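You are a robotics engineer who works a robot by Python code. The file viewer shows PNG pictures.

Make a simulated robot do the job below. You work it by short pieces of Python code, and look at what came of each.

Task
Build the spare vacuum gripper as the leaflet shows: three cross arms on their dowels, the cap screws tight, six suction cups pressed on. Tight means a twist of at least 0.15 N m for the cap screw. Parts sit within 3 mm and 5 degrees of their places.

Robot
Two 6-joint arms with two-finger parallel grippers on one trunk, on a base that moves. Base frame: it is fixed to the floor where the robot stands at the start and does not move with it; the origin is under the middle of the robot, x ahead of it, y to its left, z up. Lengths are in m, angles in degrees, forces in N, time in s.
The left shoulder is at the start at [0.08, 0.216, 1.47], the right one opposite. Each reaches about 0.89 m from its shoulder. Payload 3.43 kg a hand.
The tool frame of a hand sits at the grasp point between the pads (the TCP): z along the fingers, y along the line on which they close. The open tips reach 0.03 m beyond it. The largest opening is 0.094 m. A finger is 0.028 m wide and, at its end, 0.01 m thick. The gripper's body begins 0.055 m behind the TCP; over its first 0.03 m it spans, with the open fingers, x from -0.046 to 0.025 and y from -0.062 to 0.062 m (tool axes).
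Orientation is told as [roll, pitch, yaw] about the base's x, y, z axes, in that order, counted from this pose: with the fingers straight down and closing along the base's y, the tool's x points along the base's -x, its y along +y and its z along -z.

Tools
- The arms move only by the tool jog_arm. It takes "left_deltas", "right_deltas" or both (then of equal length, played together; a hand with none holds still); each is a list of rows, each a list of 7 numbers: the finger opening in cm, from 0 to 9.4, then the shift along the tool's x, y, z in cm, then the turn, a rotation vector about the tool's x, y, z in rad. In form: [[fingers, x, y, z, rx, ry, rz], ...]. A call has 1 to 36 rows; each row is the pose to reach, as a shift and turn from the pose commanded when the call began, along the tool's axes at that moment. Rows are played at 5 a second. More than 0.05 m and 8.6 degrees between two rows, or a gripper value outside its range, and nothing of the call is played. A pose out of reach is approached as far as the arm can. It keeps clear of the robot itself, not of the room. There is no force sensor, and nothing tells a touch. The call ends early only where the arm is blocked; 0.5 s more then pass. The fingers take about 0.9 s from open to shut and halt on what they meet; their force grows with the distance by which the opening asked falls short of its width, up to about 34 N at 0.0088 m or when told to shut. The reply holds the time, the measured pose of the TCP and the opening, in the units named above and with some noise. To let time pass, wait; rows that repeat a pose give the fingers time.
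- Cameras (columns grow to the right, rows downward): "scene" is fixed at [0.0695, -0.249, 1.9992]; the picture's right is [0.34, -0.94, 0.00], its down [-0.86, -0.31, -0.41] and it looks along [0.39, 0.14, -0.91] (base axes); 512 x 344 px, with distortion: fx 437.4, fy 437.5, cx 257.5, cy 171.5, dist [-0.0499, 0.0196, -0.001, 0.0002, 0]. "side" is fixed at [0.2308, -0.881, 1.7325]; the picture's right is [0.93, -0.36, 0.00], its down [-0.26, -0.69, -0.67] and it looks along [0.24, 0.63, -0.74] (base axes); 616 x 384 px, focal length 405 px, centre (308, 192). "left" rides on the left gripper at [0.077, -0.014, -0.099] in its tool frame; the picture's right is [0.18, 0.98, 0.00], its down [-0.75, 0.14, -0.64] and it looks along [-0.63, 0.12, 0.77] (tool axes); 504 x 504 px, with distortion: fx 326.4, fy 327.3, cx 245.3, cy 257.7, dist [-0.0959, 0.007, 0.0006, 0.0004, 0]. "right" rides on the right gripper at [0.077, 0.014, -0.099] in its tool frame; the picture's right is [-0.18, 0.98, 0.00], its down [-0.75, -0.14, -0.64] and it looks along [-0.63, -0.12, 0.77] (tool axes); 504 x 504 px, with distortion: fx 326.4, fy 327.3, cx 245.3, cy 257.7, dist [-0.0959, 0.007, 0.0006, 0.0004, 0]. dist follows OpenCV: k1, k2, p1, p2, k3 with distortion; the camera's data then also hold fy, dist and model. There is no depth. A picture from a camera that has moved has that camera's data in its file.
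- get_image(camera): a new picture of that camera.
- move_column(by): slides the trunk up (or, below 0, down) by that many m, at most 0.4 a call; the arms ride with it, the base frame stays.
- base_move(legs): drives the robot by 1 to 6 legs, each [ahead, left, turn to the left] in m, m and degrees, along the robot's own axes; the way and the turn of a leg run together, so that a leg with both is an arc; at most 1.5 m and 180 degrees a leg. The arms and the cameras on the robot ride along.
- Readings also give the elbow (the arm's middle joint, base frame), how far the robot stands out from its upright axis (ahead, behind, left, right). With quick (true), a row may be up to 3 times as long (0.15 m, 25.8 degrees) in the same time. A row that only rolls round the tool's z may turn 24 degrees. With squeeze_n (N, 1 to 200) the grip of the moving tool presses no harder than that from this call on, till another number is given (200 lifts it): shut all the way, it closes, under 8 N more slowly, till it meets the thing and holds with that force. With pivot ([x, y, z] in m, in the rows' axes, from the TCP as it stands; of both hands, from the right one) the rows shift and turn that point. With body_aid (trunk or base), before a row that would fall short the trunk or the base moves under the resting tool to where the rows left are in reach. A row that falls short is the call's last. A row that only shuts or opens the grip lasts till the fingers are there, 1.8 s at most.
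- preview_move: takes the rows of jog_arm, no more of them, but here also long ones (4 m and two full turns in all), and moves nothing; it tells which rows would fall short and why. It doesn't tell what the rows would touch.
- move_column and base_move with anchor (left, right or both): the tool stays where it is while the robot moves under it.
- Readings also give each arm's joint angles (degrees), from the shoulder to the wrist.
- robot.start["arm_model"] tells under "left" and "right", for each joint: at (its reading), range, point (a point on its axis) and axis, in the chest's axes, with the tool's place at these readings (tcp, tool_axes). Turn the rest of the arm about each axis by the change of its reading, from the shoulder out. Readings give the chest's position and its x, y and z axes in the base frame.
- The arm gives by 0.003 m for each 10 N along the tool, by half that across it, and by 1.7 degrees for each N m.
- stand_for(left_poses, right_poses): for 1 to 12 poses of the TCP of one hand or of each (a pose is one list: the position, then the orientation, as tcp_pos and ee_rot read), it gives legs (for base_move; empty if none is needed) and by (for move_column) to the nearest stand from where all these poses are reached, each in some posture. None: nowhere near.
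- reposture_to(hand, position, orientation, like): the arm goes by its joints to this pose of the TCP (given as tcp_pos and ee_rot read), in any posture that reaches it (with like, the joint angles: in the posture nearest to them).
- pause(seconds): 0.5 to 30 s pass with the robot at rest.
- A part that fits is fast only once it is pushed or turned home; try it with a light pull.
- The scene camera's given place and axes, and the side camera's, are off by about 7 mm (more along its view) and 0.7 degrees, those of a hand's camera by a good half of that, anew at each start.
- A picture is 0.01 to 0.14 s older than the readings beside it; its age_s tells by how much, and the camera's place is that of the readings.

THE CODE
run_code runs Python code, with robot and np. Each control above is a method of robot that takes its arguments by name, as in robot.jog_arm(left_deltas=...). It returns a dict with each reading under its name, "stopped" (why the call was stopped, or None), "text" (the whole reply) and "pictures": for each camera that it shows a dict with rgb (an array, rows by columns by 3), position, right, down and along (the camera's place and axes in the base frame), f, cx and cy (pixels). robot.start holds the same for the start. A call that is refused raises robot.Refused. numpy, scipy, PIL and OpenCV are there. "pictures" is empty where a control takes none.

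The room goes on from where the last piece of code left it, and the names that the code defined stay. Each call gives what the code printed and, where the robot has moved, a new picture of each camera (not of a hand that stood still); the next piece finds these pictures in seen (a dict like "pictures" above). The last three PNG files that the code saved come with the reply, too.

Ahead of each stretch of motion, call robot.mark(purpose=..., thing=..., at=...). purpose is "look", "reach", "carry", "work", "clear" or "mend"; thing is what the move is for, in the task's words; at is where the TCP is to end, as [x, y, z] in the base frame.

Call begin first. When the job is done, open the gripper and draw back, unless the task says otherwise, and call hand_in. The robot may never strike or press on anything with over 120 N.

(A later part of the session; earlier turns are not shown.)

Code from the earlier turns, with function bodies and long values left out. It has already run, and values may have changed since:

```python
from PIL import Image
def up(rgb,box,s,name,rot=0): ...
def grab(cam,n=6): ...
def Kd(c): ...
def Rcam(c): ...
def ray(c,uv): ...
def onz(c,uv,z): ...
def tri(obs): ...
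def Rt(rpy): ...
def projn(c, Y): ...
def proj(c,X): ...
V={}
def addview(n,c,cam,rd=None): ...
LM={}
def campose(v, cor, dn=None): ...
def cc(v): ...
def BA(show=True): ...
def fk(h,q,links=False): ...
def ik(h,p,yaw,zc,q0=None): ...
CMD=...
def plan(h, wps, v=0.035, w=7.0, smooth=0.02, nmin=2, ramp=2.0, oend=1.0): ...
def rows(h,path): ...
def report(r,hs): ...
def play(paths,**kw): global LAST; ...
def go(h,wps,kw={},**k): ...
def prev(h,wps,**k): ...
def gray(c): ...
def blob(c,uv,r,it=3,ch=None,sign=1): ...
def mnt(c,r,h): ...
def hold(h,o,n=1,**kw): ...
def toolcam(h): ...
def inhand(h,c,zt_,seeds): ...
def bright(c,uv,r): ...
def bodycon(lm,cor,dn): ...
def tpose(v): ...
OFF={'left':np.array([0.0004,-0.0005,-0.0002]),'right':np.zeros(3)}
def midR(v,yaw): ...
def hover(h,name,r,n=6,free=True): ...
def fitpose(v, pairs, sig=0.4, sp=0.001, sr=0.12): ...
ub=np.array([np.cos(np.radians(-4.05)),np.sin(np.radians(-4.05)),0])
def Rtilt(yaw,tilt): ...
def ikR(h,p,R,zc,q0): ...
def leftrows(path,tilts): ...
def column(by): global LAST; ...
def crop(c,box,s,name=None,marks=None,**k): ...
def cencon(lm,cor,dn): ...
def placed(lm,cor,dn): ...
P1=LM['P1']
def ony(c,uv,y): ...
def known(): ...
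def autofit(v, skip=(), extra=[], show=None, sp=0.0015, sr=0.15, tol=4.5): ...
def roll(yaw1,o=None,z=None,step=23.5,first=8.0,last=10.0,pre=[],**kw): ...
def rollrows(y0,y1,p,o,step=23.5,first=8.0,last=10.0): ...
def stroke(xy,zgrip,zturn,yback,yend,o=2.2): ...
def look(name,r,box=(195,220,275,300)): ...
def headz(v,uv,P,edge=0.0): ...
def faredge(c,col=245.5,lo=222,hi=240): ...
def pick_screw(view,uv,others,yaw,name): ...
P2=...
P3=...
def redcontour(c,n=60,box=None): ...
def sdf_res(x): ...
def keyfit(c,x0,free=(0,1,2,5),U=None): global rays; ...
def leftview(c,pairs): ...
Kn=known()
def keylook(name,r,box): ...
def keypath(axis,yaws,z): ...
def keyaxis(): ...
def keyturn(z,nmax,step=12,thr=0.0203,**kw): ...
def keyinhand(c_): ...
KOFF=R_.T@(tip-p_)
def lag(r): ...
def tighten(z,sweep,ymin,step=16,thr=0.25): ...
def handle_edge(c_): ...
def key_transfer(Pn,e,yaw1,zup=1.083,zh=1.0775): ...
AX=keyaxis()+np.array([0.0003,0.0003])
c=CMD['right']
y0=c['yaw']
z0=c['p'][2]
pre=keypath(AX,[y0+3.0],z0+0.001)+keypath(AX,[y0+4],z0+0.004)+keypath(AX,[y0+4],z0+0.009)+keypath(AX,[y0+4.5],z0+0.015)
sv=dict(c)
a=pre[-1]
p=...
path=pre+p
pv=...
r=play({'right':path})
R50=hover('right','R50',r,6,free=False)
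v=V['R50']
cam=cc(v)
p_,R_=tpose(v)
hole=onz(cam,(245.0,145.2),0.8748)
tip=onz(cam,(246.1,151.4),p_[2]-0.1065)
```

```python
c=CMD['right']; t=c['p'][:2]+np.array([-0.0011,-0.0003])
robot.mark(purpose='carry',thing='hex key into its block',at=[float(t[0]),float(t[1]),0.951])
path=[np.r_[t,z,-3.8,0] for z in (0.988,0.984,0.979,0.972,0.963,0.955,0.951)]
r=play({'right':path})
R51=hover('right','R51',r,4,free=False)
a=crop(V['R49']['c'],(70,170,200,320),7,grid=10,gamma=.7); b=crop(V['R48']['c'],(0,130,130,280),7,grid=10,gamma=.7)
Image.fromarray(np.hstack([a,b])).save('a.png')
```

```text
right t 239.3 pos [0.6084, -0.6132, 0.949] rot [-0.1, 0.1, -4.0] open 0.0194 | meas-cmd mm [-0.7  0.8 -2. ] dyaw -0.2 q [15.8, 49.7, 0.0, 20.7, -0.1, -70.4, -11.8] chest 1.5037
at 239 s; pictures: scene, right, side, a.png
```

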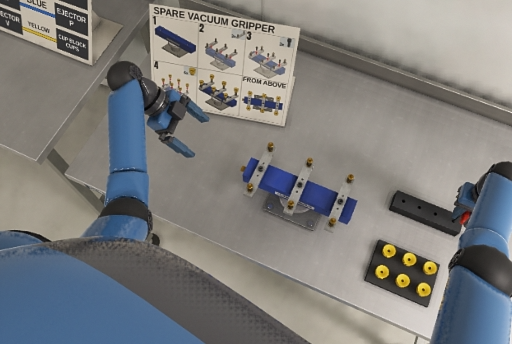

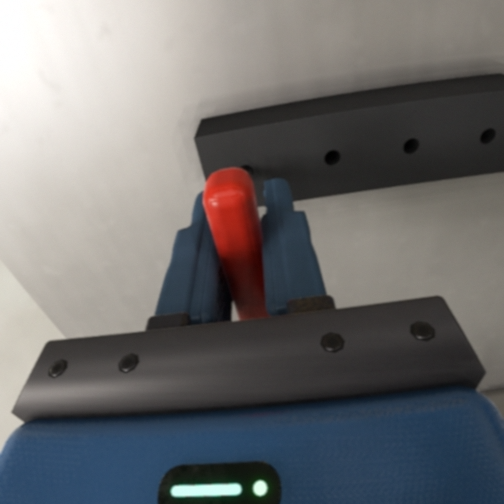

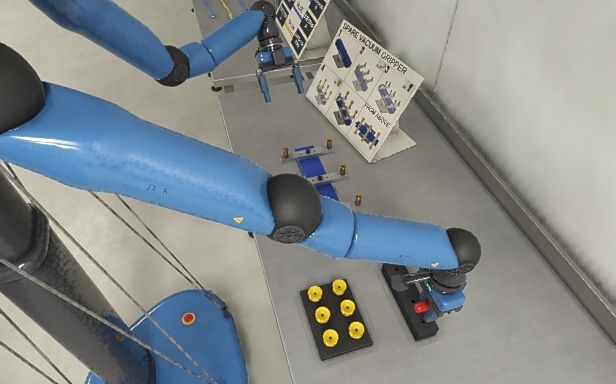

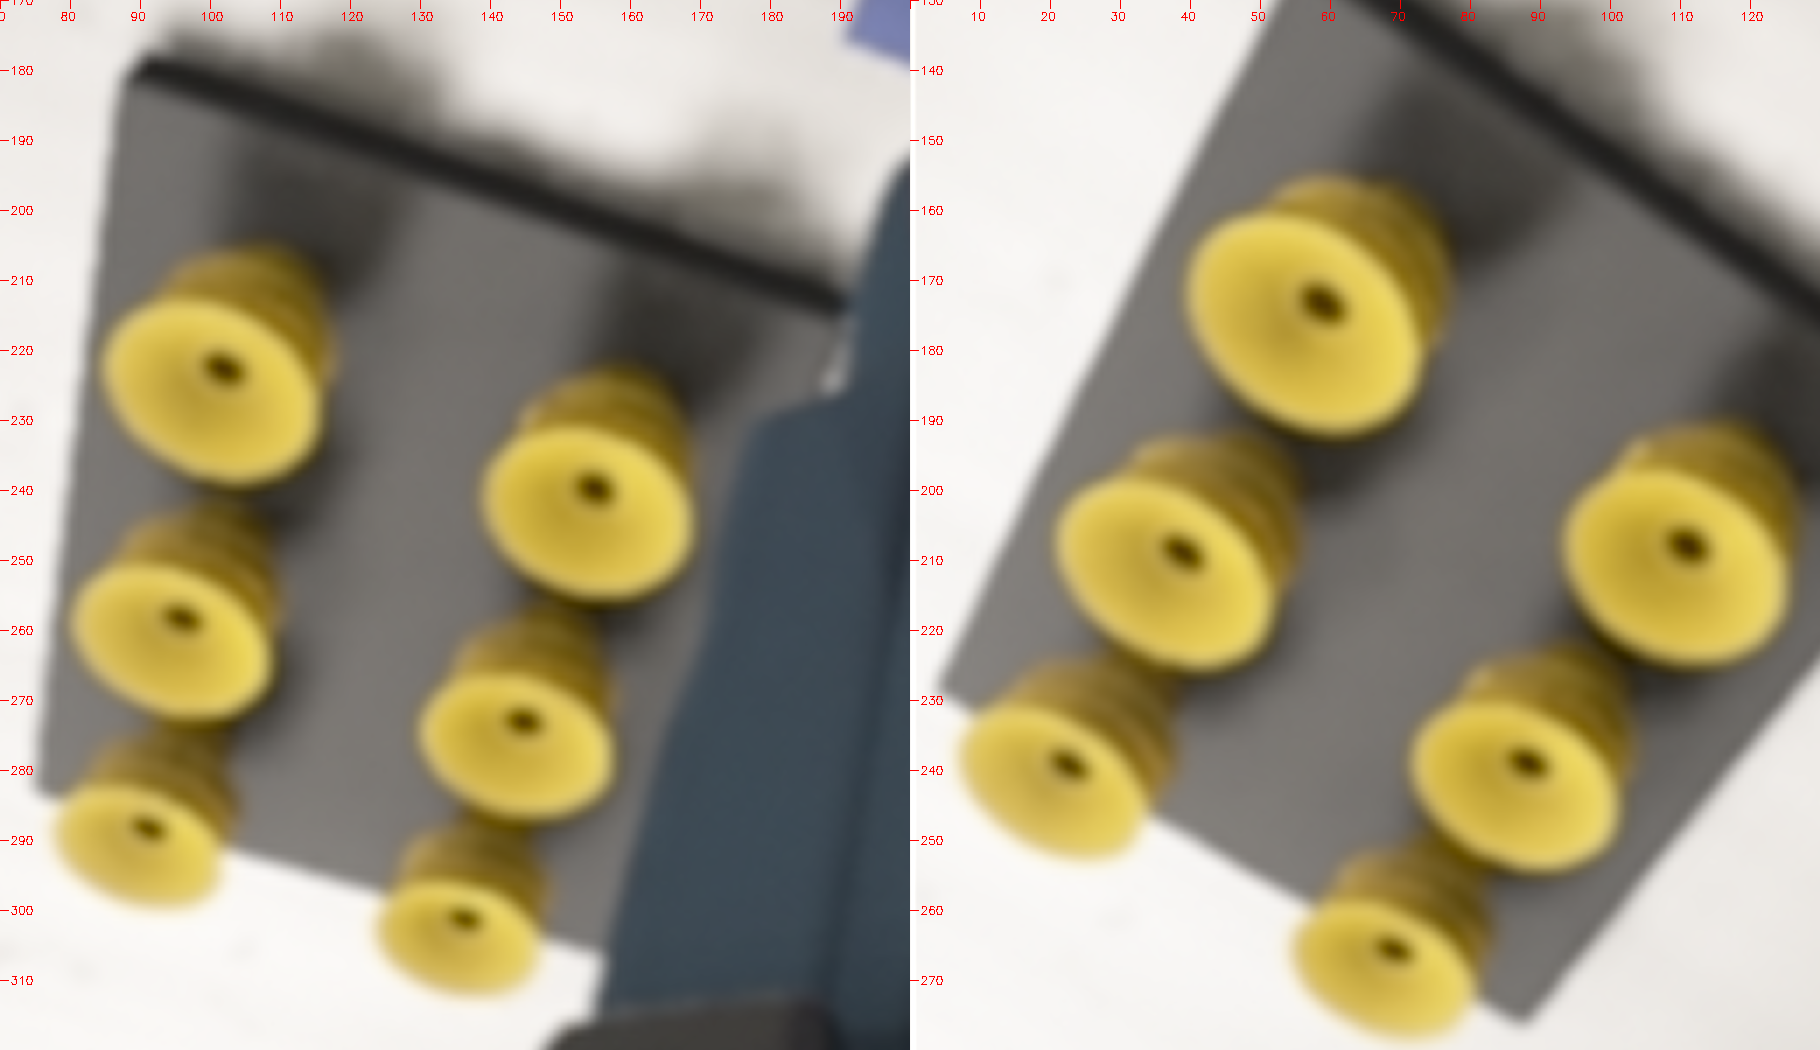

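```python
fitpose(V['R49'],[(Kn['P3n'],(218.1,138.4)),(Kn['P3f'],(270.4,160.6)),(LM['u4'],(102,222.6)),(LM['u1'],(155,239.7)),(LM['u5'],(96.1,258.3)),(LM['u2'],(144.9,273.0)),(LM['u6'],(91.3,288.2)),(LM['u3'],(136.5,301.1))],sp=.001,sr=.2)
fitpose(V['R48'],[(Kn['P3n'],(223.2,130)),(Kn['P3f'],(264.9,167.8)),(LM['u4'],(59,173.3)),(LM['u1'],(111.1,207.8)),(LM['u5'],(38.8,208.8)),(LM['u2'],(88.3,238.9)),(LM['u6'],(22.6,239.1)),(LM['u3'],(69.2,265.6))],sp=.001,sr=.2)
import cv2
def circ(cam,xy,z,rad,n=72):
    a=np.linspace(0,2*np.pi,n); return proj(cam,np.c_[xy[0]+rad*np.cos(a),xy[1]+rad*np.sin(a),np.full(n,z)])
def overlay(view,box,s,circles,gamma=.7):
    cam=cc(V[view]) if isinstance(view,str) else view
    im=np.ascontiguousarray(crop(V[view]['c'] if isinstance(view,str) else view,box,s,grid=10,gamma=gamma))
    for xy,z,rad,col in circles:
        u=circ(cam,xy,z,rad); pts=((u-np.array(box[:2])+0.5)*s-0.5)
        for q in pts: cv2.circle(im,(int(round(q[0])),int(round(q[1]))),1,col,-1)
    return im
cs=[(LM[k][:2],z,rad,col) for k in ('u1','u2','u3','u4','u5','u6') for z,rad,col in ((0.880,0.0165,(255,0,0)),(0.8486,0.008,(0,255,255)))]
Image.fromarray(np.hstack([overlay('R49',(70,190,190,320),8,cs),overlay('R48',(0,150,130,280),8,cs)])).save('a.png')
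```

```text
fit dn [-0.75  0.61  0.22] [-0.23  0.05  0.34] res px [-0.2  0.   0.1 -0.4  0.1  0.1  0.   0.2  0.   0.  -0.   0.1  0.1 -0.1 -0.   0.1]
fit dn [0.56 0.69 1.2 ] [-0.17  0.04  0.01] res px [-0.1 -0.   0.4 -0.1 -0.2  0.1 -0.1  0.1  0.1  0.  -0.1  0.1  0.  -0.1 -0.1  0. ]
at 239 s; pictures: a.png
```

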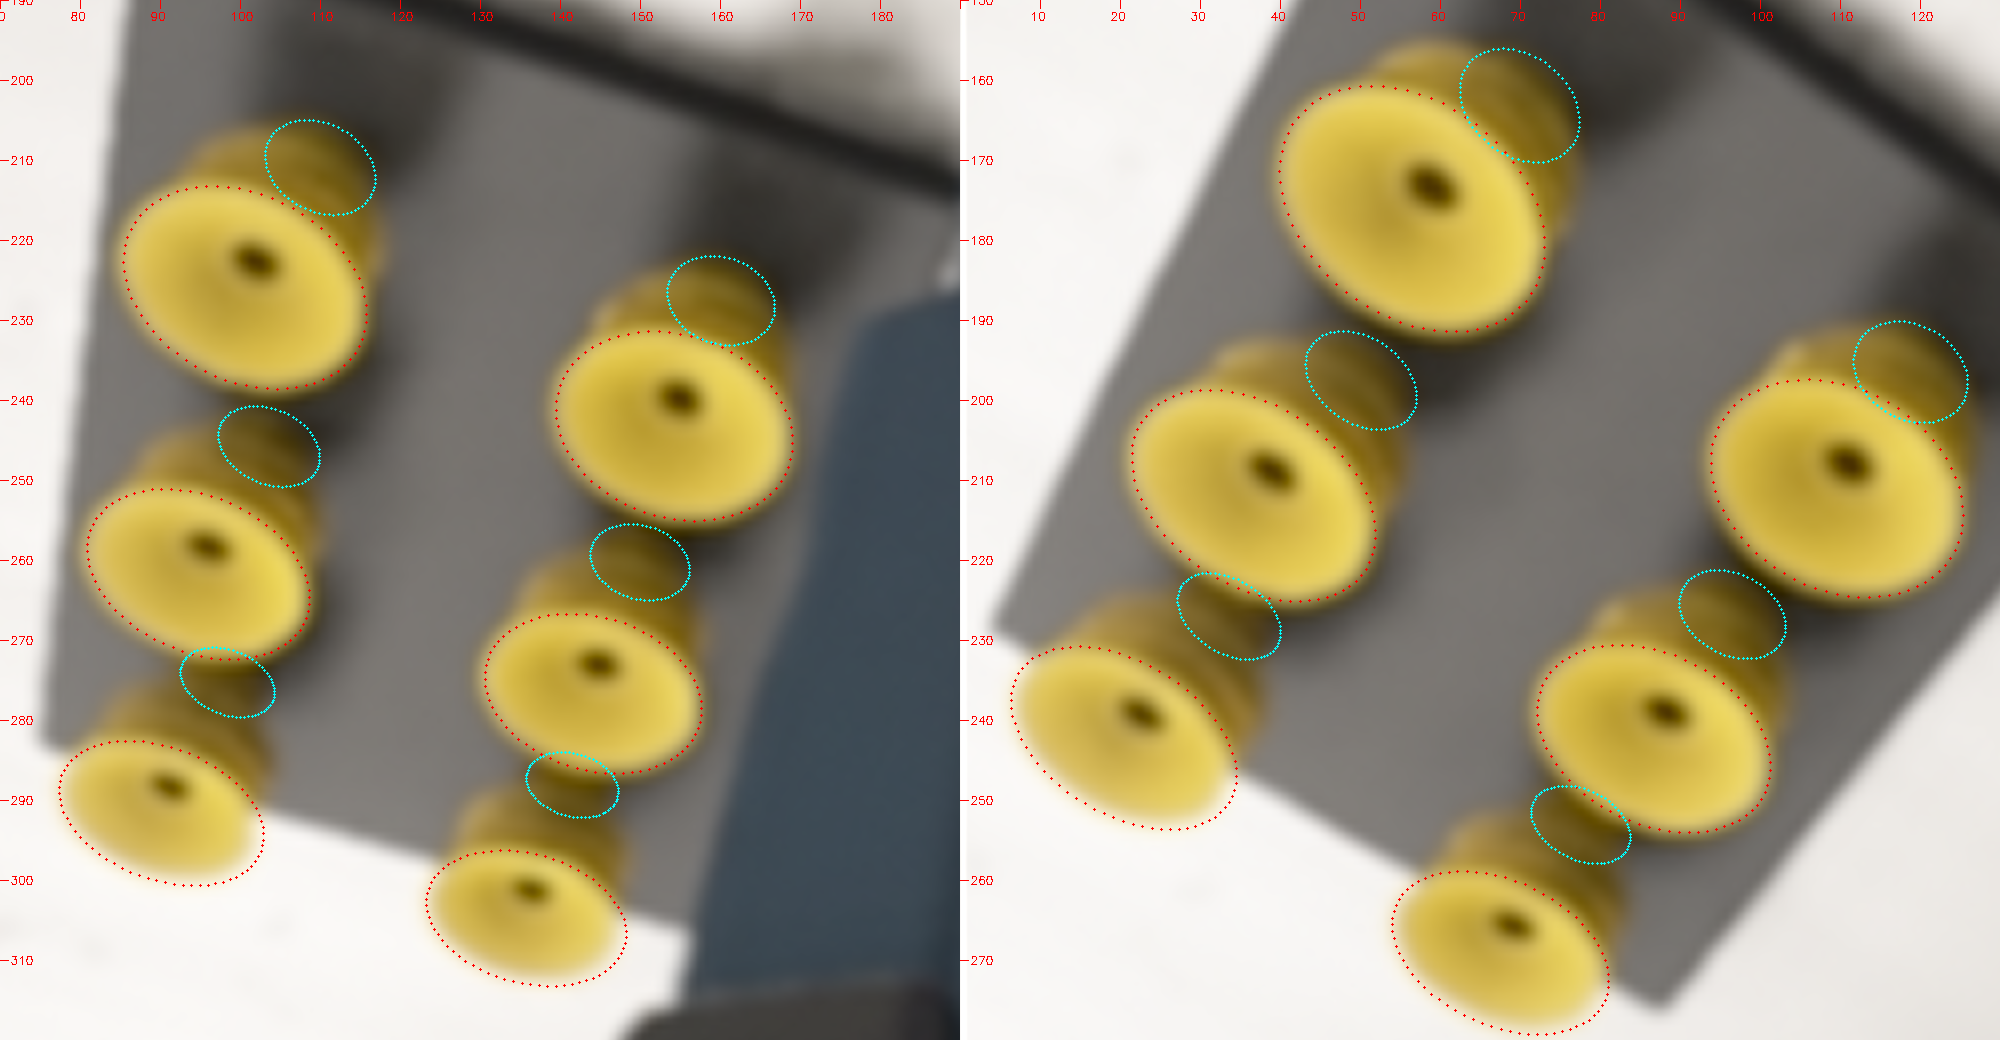

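```python
c=CMD['right']; x,y,z=c['p']
robot.mark(purpose='clear',thing='hex key',at=[float(x)-0.01,float(y),1.005])
r=hold('right',4.1)
u=LM['u3']
p=plan('right',[(x-0.002,y,1.008,-4,4.1),(0.54,y+0.010,1.008,-4,4.1),(u[0]+0.004,u[1],0.95,-4,4.1),(u[0],u[1],0.922,-4,4.1)],v=0.035,smooth=0.012)
print(np.round(p,3)); pv=robot.preview_move(right_deltas=rows('right',p)); print(pv['text'])
robot.mark(purpose='reach',thing='first suction cup',at=[float(u[0]),float(u[1]),0.922])
r=play({'right':p})
R52=hover('right','R52',r,6,free=False)
cs=[(LM[k][:2],0.880,0.0162,(255,0,0)) for k in ('u1','u2','u3','u4','u5','u6')]
Image.fromarray(overlay('R52',(160,40,504,300),5,cs)).save('a.png')
```

```text
right t 240.1 pos [0.6088, -0.6132, 0.9489] rot [-0.1, 0.1, -4.0] open 0.0402 | meas-cmd mm [-0.3  0.8 -2.1] dyaw -0.2 q [15.8, 50.3, 0.0, 19.3, -0.1, -69.7, -11.8] chest 1.5037
[[ 0.609 -0.614  0.96  -3.83   4.1  ]
 [ 0.608 -0.614  0.985 -3.92   4.1  ]
 [ 0.588 -0.611  1.008 -3.999  4.1  ]
 [ 0.555 -0.606  1.008 -4.     4.1  ]
 [ 0.524 -0.598  0.995 -4.     4.1  ]
 [ 0.498 -0.589  0.975 -4.     4.1  ]
 [ 0.473 -0.581  0.954 -4.     4.1  ]
 [ 0.463 -0.578  0.93  -4.     4.1  ]
 [ 0.462 -0.578  0.922 -4.     4.1  ]]
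every row is in reach
right t 242.6 pos [0.4613, -0.5764, 0.9206] rot [-0.1, 0.1, -4.0] open 0.0402 | meas-cmd mm [-0.2  2.  -1.4] dyaw 0.0 q [16.5, 12.7, 0.0, 78.0, -0.1, -90.8, -12.5] chest 1.5037
at 243 s; pictures: scene, right, side, a.png
```

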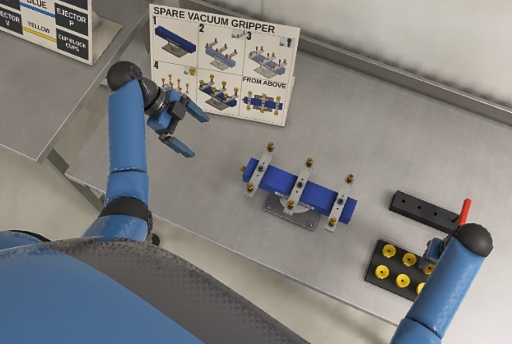

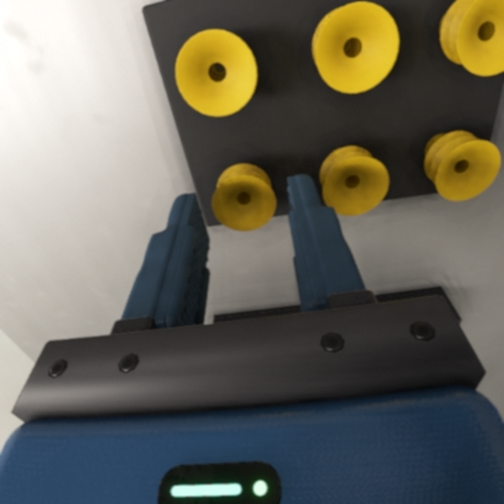

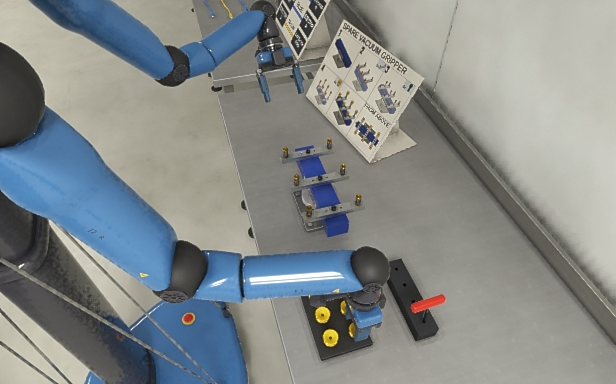

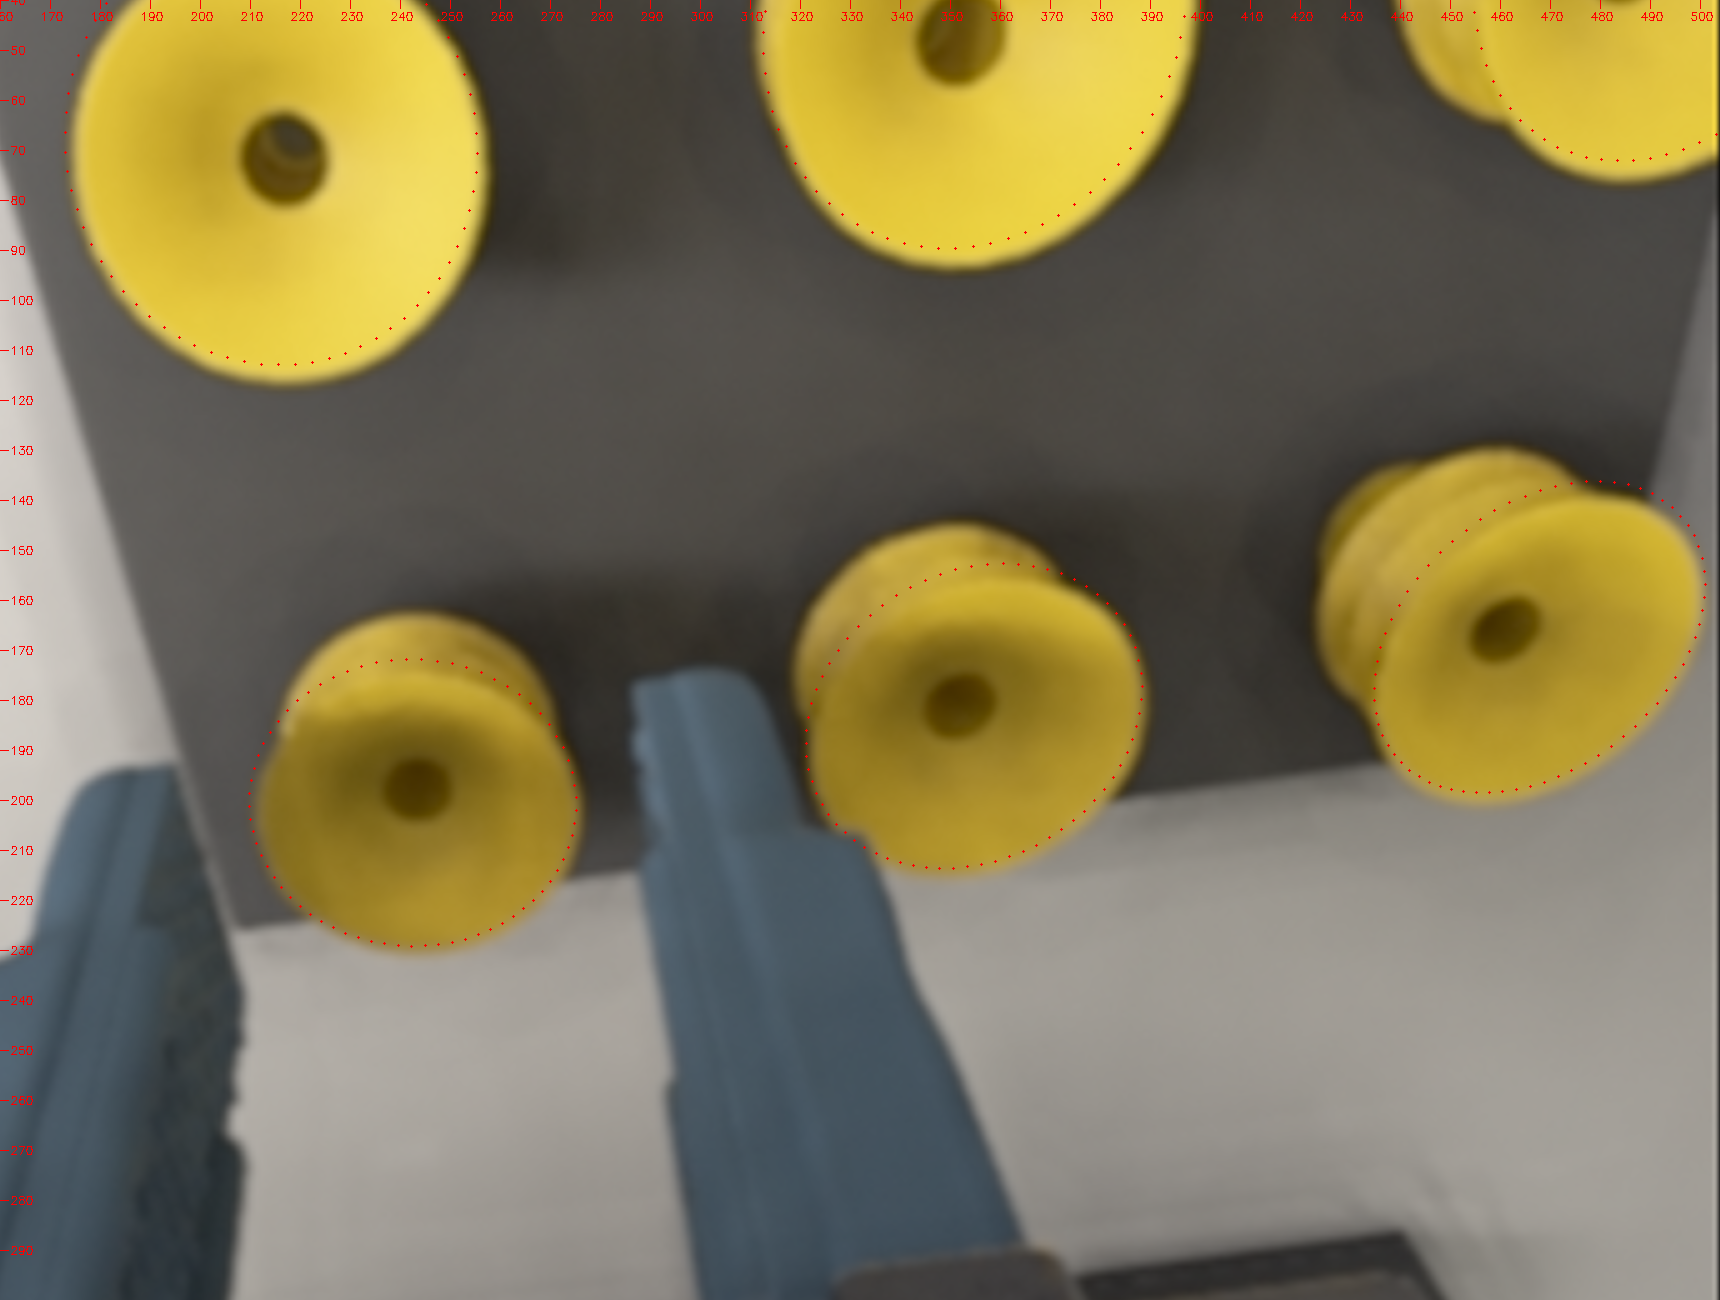

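```python
def cupholes(v,keys,rad=11):
    cam=cc(v); out=[]
    for k in keys:
        uv=proj(cam,LM[k])[0]
        if not(12<uv[0]<492 and 12<uv[1]<492): continue
        im=v['c']['rgb'].astype(float); g=im[...,0]+im[...,1]
        for it in range(3):
            yy,xx=np.mgrid[0:504,0:504]; d=np.hypot(xx-uv[0],yy-uv[1]); m=d<rad+3
            ring=np.median(g[(d>rad)&(d<rad+3)]); lo=np.percentile(g[d<rad],25)
            w=np.clip((ring*0.5+lo*0.5-g)/(0.25*(ring-lo))+.5,0,1)*m
            uv=np.array([(w*xx).sum(),(w*yy).sum()])/w.sum()
        out.append((LM[k],uv))
    return out
v=V['R52']; pr=cupholes(v,['u1','u2','u3','u4','u5','u6']); print([np.round(b,1) for a,b in pr])
p_,R_=fitpose(v,pr,sp=.0015,sr=.2); print(p_,CMD['right']['p'],(LM['u3']-p_)*1000)
cs=[(LM[k][:2],z,rad,col) for k in ('u1','u2','u3') for z,rad,col in ((0.880,0.0162,(255,0,0)),(0.8486,0.0075,(0,255,255)),(0.863,0.015,(0,255,0)),(0.869,0.015,(0,0,255)))]
a=overlay('R52',(300,110,504,230),8,cs)
s0=robot.start['pictures']['side']; s1=grab('side',4)
b=np.hstack([crop(s0,(370,250,470,350),8),crop(s1,(370,250,470,350),8)])
Image.fromarray(np.vstack([a[:,:1600],b])).save('a.png')
```

```text
[array([460.6, 165.9]), array([350.5, 179.4]), array([241.7, 195.9]), array([485.2,  30.6]), array([351.6,  47. ]), array([216.5,  71.6])]
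fit dn [-1.28  0.16  0.94] [-0.25 -0.19  0.21] res px [-0.4 -0.2  0.4  1.2  1.1  0.9 -0.1  0.1 -0.6 -0.3 -0.  -1.1]
[ 0.46   -0.5762  0.9215] [ 0.4615 -0.5784  0.922 ] [  1.5227  -2.1261 -47.571 ]
at 243 s; pictures: a.png
```

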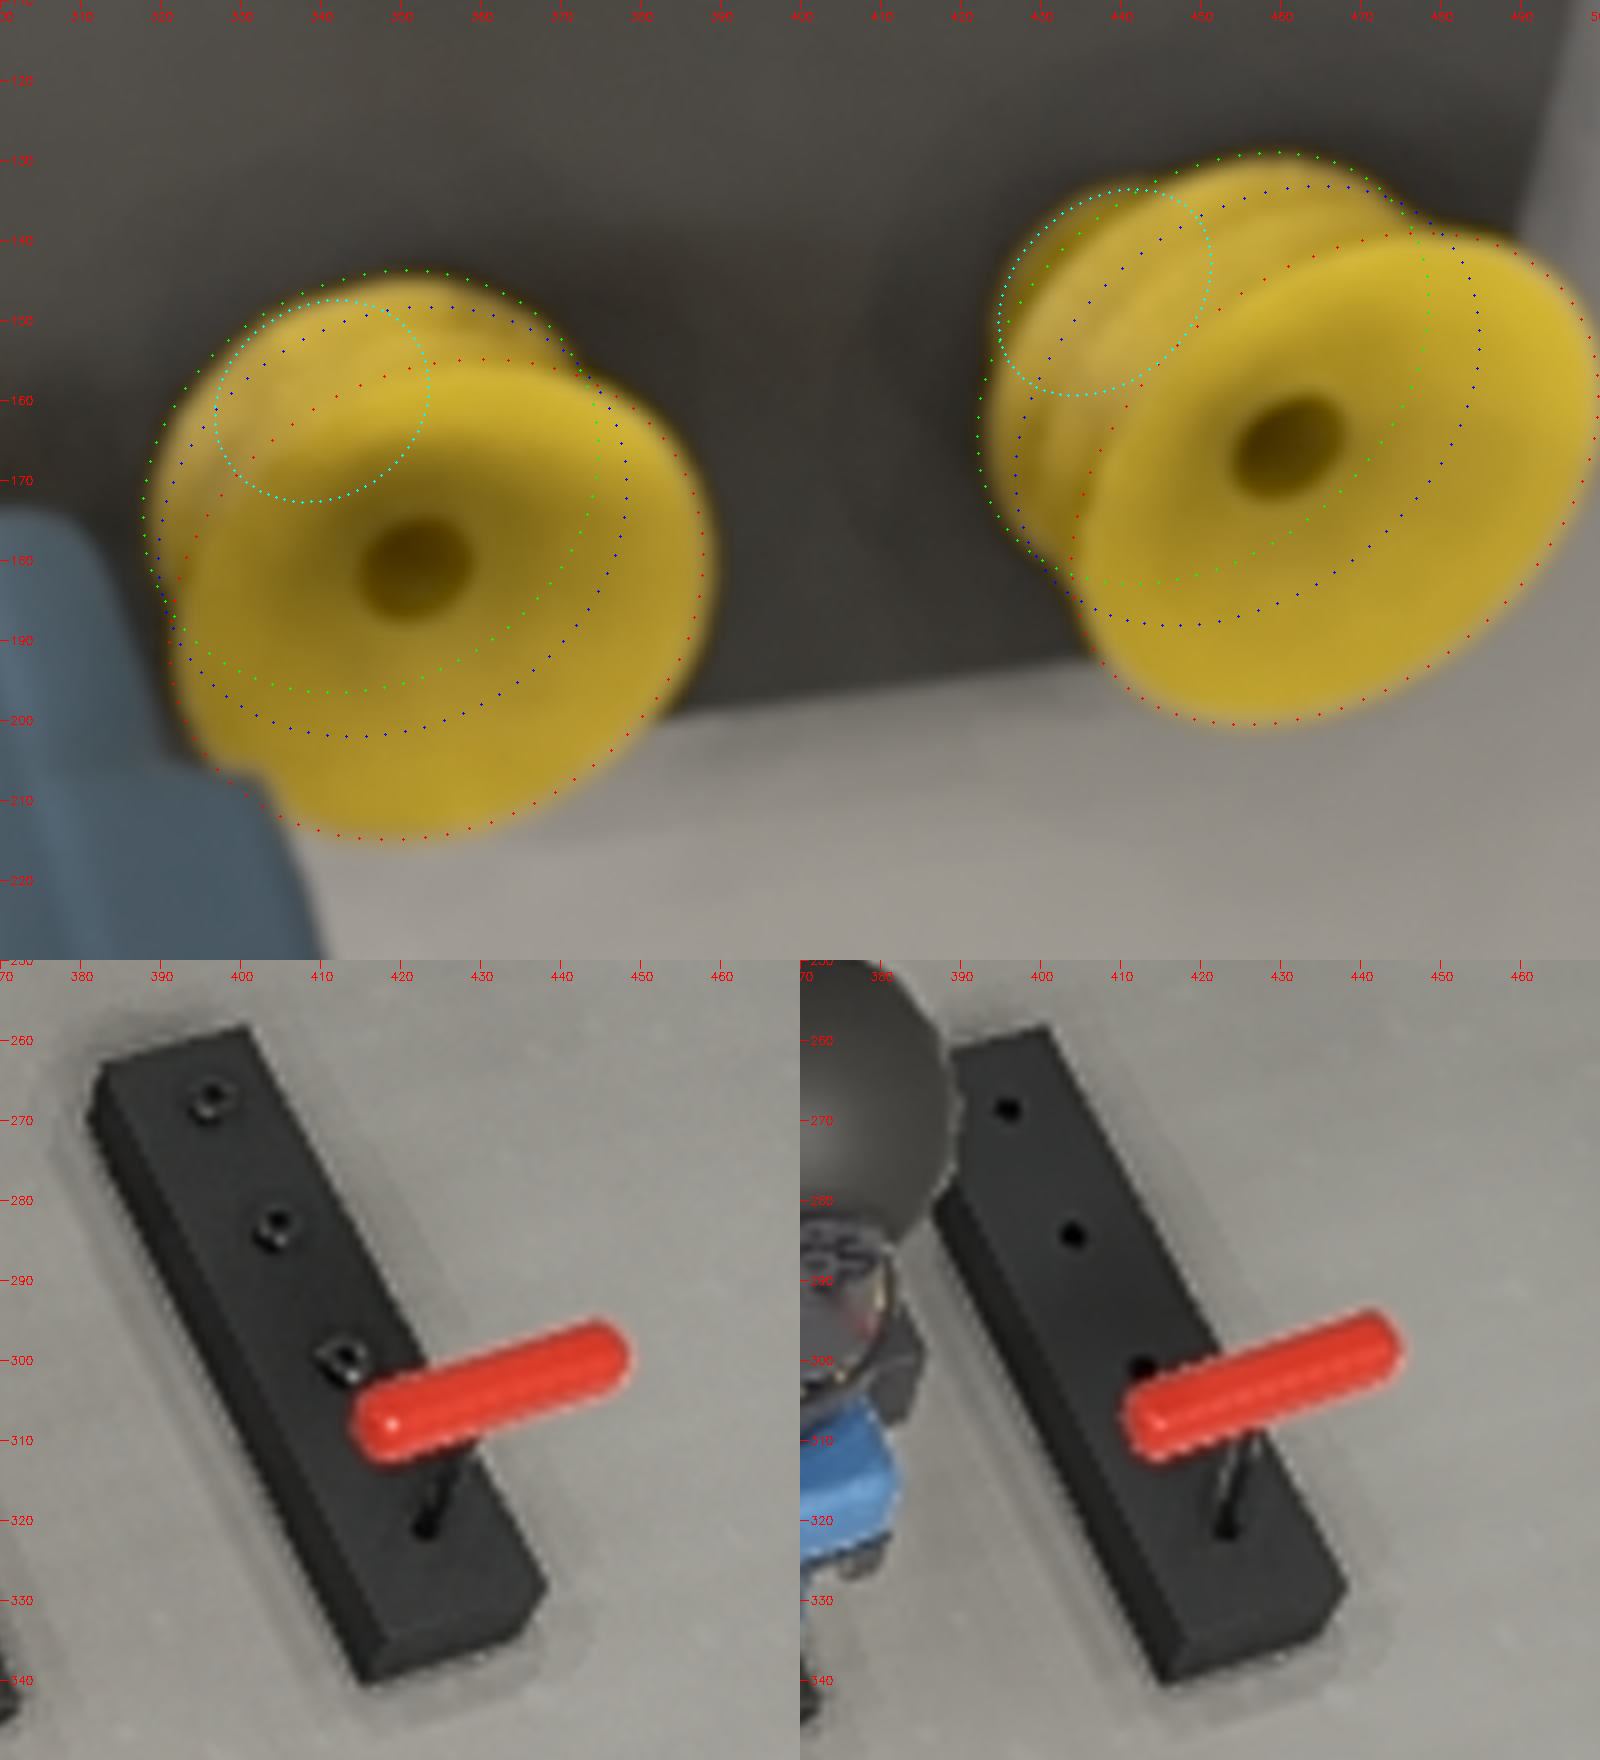

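```python
v=V['R52']
pr=[(LM[k],blob(v['c'],uv,rr)[0]) for k,uv,rr in (('u3',(243.5,197.8),8.5),('u2',(352,181.1),9),('u1',(461,165.7),9.5),('u6',(216.8,71.8),12),('u5',(352,47.5),12),('u4',(486,31),12))]
print([b for a,b in pr])
p_,R_=fitpose(v,pr,sp=.0015,sr=.2); print(p_,CMD['right']['p'],(LM['u3']-p_)*1000)
e=p_-CMD['right']['p']; t=LM['u3'][:2]-e[:2]; zg=0.890-e[2]
robot.mark(purpose='reach',thing='first suction cup',at=[float(t[0]),float(t[1]),float(zg)])
path=[np.r_[t,z,-4,4.1] for z in (0.918,0.907,0.895,zg)]+[np.r_[t,zg,-4,0]]
r=play({'right':path})
R53=hover('right','R53',r,6,free=False)
Image.fromarray(crop(R53,(160,140,420,330),6,grid=10,gamma=.7)).save('a.png')
```

```text
[(np.float64(243.19), np.float64(197.19)), (np.float64(351.56), np.float64(180.39)), (np.float64(460.7), np.float64(165.87)), (np.float64(216.52), np.float64(71.69)), (np.float64(351.56), np.float64(47.02)), (np.float64(485.09), np.float64(30.65))]
fit dn [-1.45 -0.18  0.59] [-0.06 -0.07  0.07] res px [ 0.2  0.3 -0.1  0.5 -0.  -0.2  0.2 -0.4 -0.3 -0.   0.  -0. ]
[ 0.4599 -0.5766  0.9212] [ 0.4615 -0.5784  0.922 ] [  1.6872  -1.7822 -47.214 ]
right t 244.3 pos [0.4629, -0.5774, 0.8899] rot [-0.1, 0.1, -3.9] open 0.0299 | meas-cmd mm [-0.3  2.7 -0.9] dyaw 0.1 q [16.6, 14.2, 0.0, 70.4, -0.1, -84.7, -12.6] chest 1.5037
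at 244 s; pictures: scene, right, side, a.png
```

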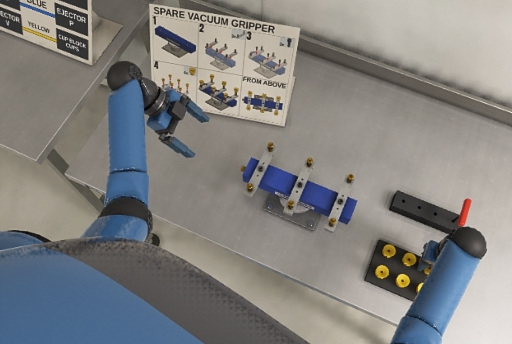

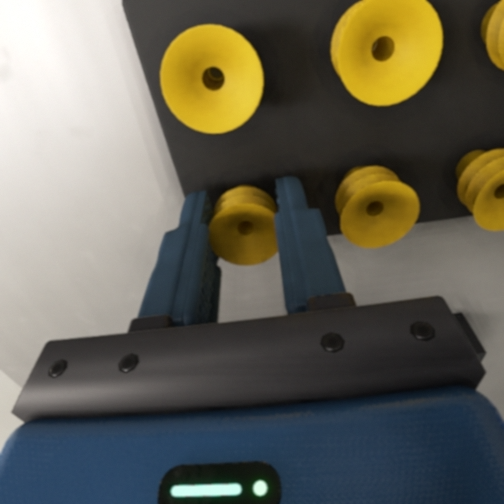

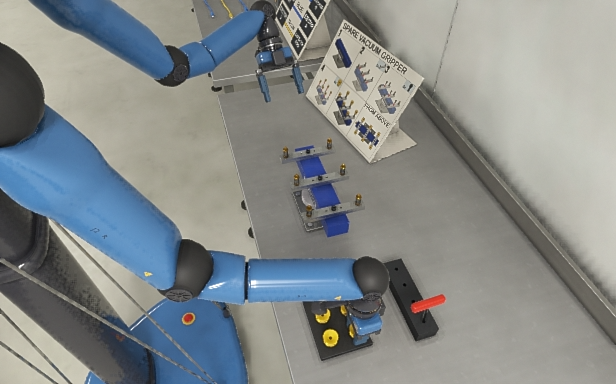

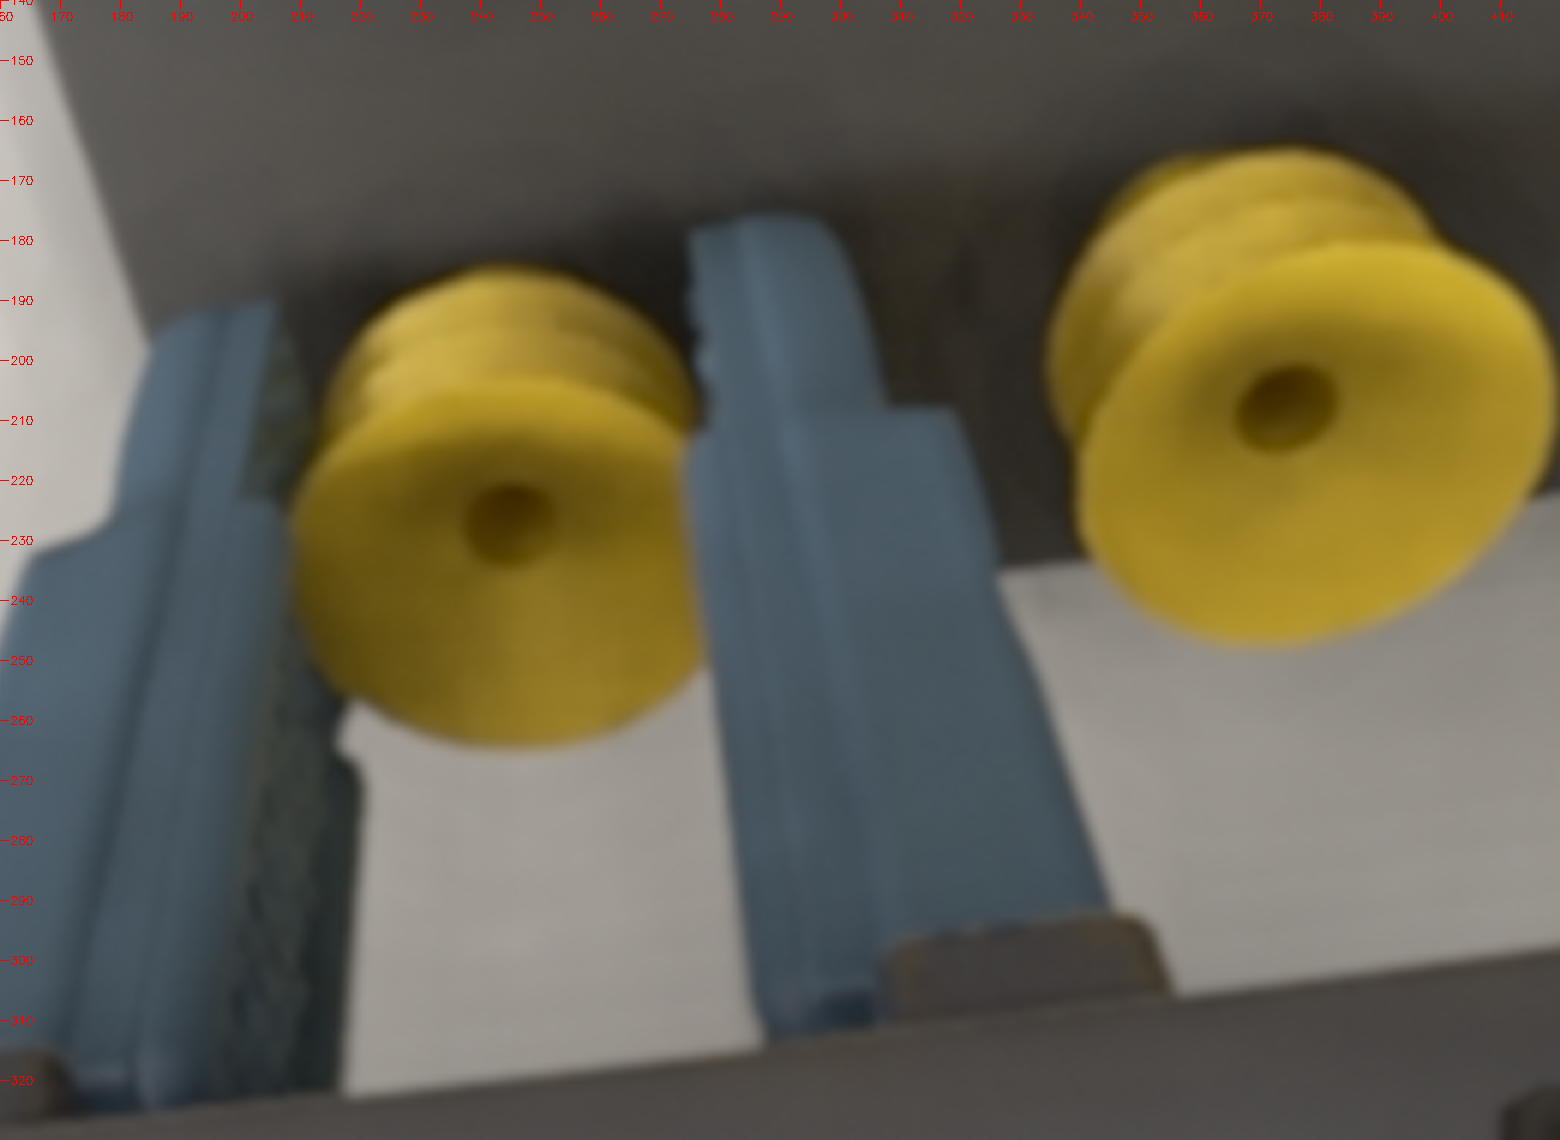

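```python
v=V['R53']
pr=[(LM[k],blob(v['c'],uv,rr)[0]) for k,uv,rr in (('u2',(374.5,208),10.5),('u6',(213,78.5),15),('u5',(382.5,48),15))]
print([np.round(b,1) for a,b in pr])
p_,R_=fitpose(v,pr,sp=.0015,sr=.15); print(p_,CMD['right']['p'],R_.T@(LM['u3']-p_)*1000)
TC=toolcam('right') if 'toolcam' in globals() else None
def cupinhand(c,uv=(245,227.5),z=0.016):
    b=blob(c,uv,9.5)[0]; q=onz(toolcam('right'),b,z); print('hole px',np.round(b,1),'tool',np.round(q*1000,2)); return q
zc=(R_.T@(LM['u3']-p_))[2]; cupinhand(R53,z=zc)
T={}
for i,P_ in enumerate((P1,P2,P3),1):
    T[f'{i}f']=np.r_[P_[:2]+0.0641*ub[:2],0.992]; T[f'{i}n']=np.r_[P_[:2]-0.0641*ub[:2],0.992]
print({k:np.round(x,4) for k,x in T.items()})
```

```text
[array([374.2, 207. ]), array([212.6,  78. ]), array([381.6,  48.2])]
fit dn [-0.42 -1.2   0.46] [ 0.02 -0.07 -0.11] res px [-0.1  0.5  0.3 -0.2 -0.2 -0.2]
[ 0.4625 -0.5786  0.8904] [ 0.4632 -0.5801  0.8908] [ 0.9415  0.1978 16.3857]
hole px [244.1 225.8] tool [ 1.39 -0.37 16.39]
{'1f': array([ 0.6002, -0.0914,  0.992 ]), '1n': array([ 0.4724, -0.0824,  0.992 ]), '2f': array([ 0.5922, -0.2008,  0.992 ]), '2n': array([ 0.4644, -0.1918,  0.992 ]), '3f': array([ 0.5847, -0.3106,  0.992 ]), '3n': array([ 0.4568, -0.3016,  0.992 ])}
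at 244 s; pictures: none, as the robot has not moved
```

```python
c=CMD['right']; x,y,z=c['p']
p=plan('right',[(x+.002,y+0.003,0.945,-4,0),(0.52,-0.44,1.045,-4,0),(0.565,-0.33,1.062,-4,0),(0.600,-0.192,1.058,-4,0)],v=0.04,smooth=0.02)
print(np.round(p,3)); pv=robot.preview_move(right_deltas=rows('right',p)); print(pv['text'])
if 'every row' in pv['text']:
    robot.mark(purpose='carry',thing='first suction cup to the far post of the left cross arm',at=[0.600,-0.092,1.058])
    r=play({'right':p})
    R54=hover('right','R54',r,6,free=False); L54=grab('left',6)
    print(r['robot x, y, heading'])
```

```text
[[ 0.464 -0.58   0.9   -4.     0.   ]
 [ 0.465 -0.576  0.928 -4.     0.   ]
 [ 0.473 -0.557  0.959 -4.     0.   ]
 [ 0.485 -0.529  0.98  -4.     0.   ]
 [ 0.496 -0.5    1.001 -4.     0.   ]
 [ 0.508 -0.471  1.023 -4.     0.   ]
 [ 0.52  -0.44   1.041 -4.     0.   ]
 [ 0.534 -0.407  1.05  -4.     0.   ]
 [ 0.548 -0.372  1.055 -4.     0.   ]
 [ 0.561 -0.337  1.06  -4.     0.   ]
 [ 0.572 -0.301  1.061 -4.     0.   ]
 [ 0.582 -0.265  1.06  -4.     0.   ]
 [ 0.591 -0.228  1.059 -4.     0.   ]
 [ 0.598 -0.201  1.058 -4.     0.   ]
 [ 0.6   -0.192  1.058 -4.     0.   ]]
every row is in reach
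right t 248.0 pos [0.6012, -0.191, 1.0574] rot [-0.1, 0.1, -3.9] open 0.0299 | meas-cmd mm [ 1.2  1.  -0.6] dyaw 0.1 q [-25.3, 48.9, 0.0, 42.4, 0.0, -91.5, 29.2] chest 1.5037
[-0.0337, -0.2366, -0.2]
at 248 s; pictures: scene, right, side
```

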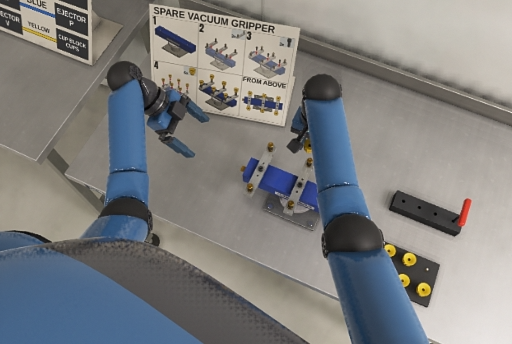

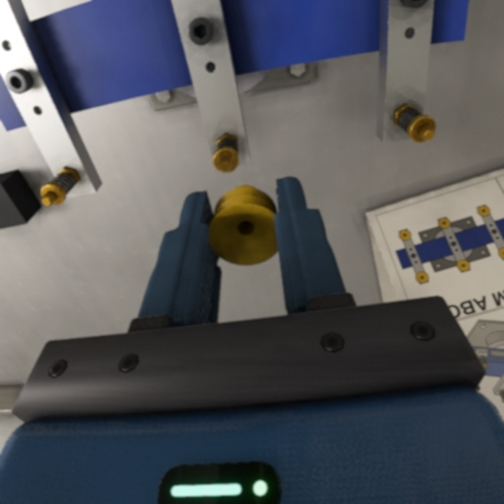

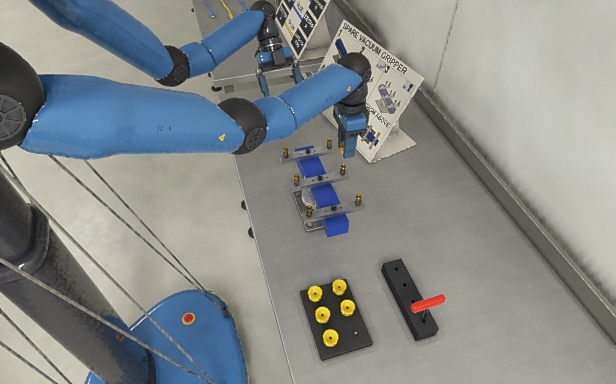

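```python
v=V['R54']; cam=cc(v)
pr=[(Kn[k],blob(v['c'],proj(cam,Kn[k])[0],7)[0]) for k in ('P1f','P2f','P3f','P3n')]
print([np.round(b,1) for a,b in pr]); p_,R_=fitpose(v,pr,sp=.001,sr=.15); print(p_,CMD['right']['p'])
def postc(k): return [(T[k][:2],0.992,0.003,(255,0,0)),(T[k][:2],0.984,0.007,(0,255,255))]
a=np.hstack([overlay('R54',b,12,postc(k),gamma=.8) for k,b in (('3f',(35,160,85,215)),('2f',(200,125,250,180)),('1f',(390,95,440,150)))])
b=crop(L54,(90,140,330,300),7.5,grid=10)
Image.fromarray(np.vstack([a,b[:,:1800]])).save('a.png')
```

```text
[array([409.3,  32.5]), array([210.1,  66.6]), array([ 37.2, 110. ]), array([ 5.8, 45.2])]
fit dn [0.41 0.14 0.51] [ 0.06 -0.01 -0.04] res px [ 0.1 -0.  -0.2  0.2  0.1  0.  -0.  -0.2]
[ 0.6016 -0.1909  1.0579] [ 0.6   -0.192  1.058]
at 248 s; pictures: a.png
```

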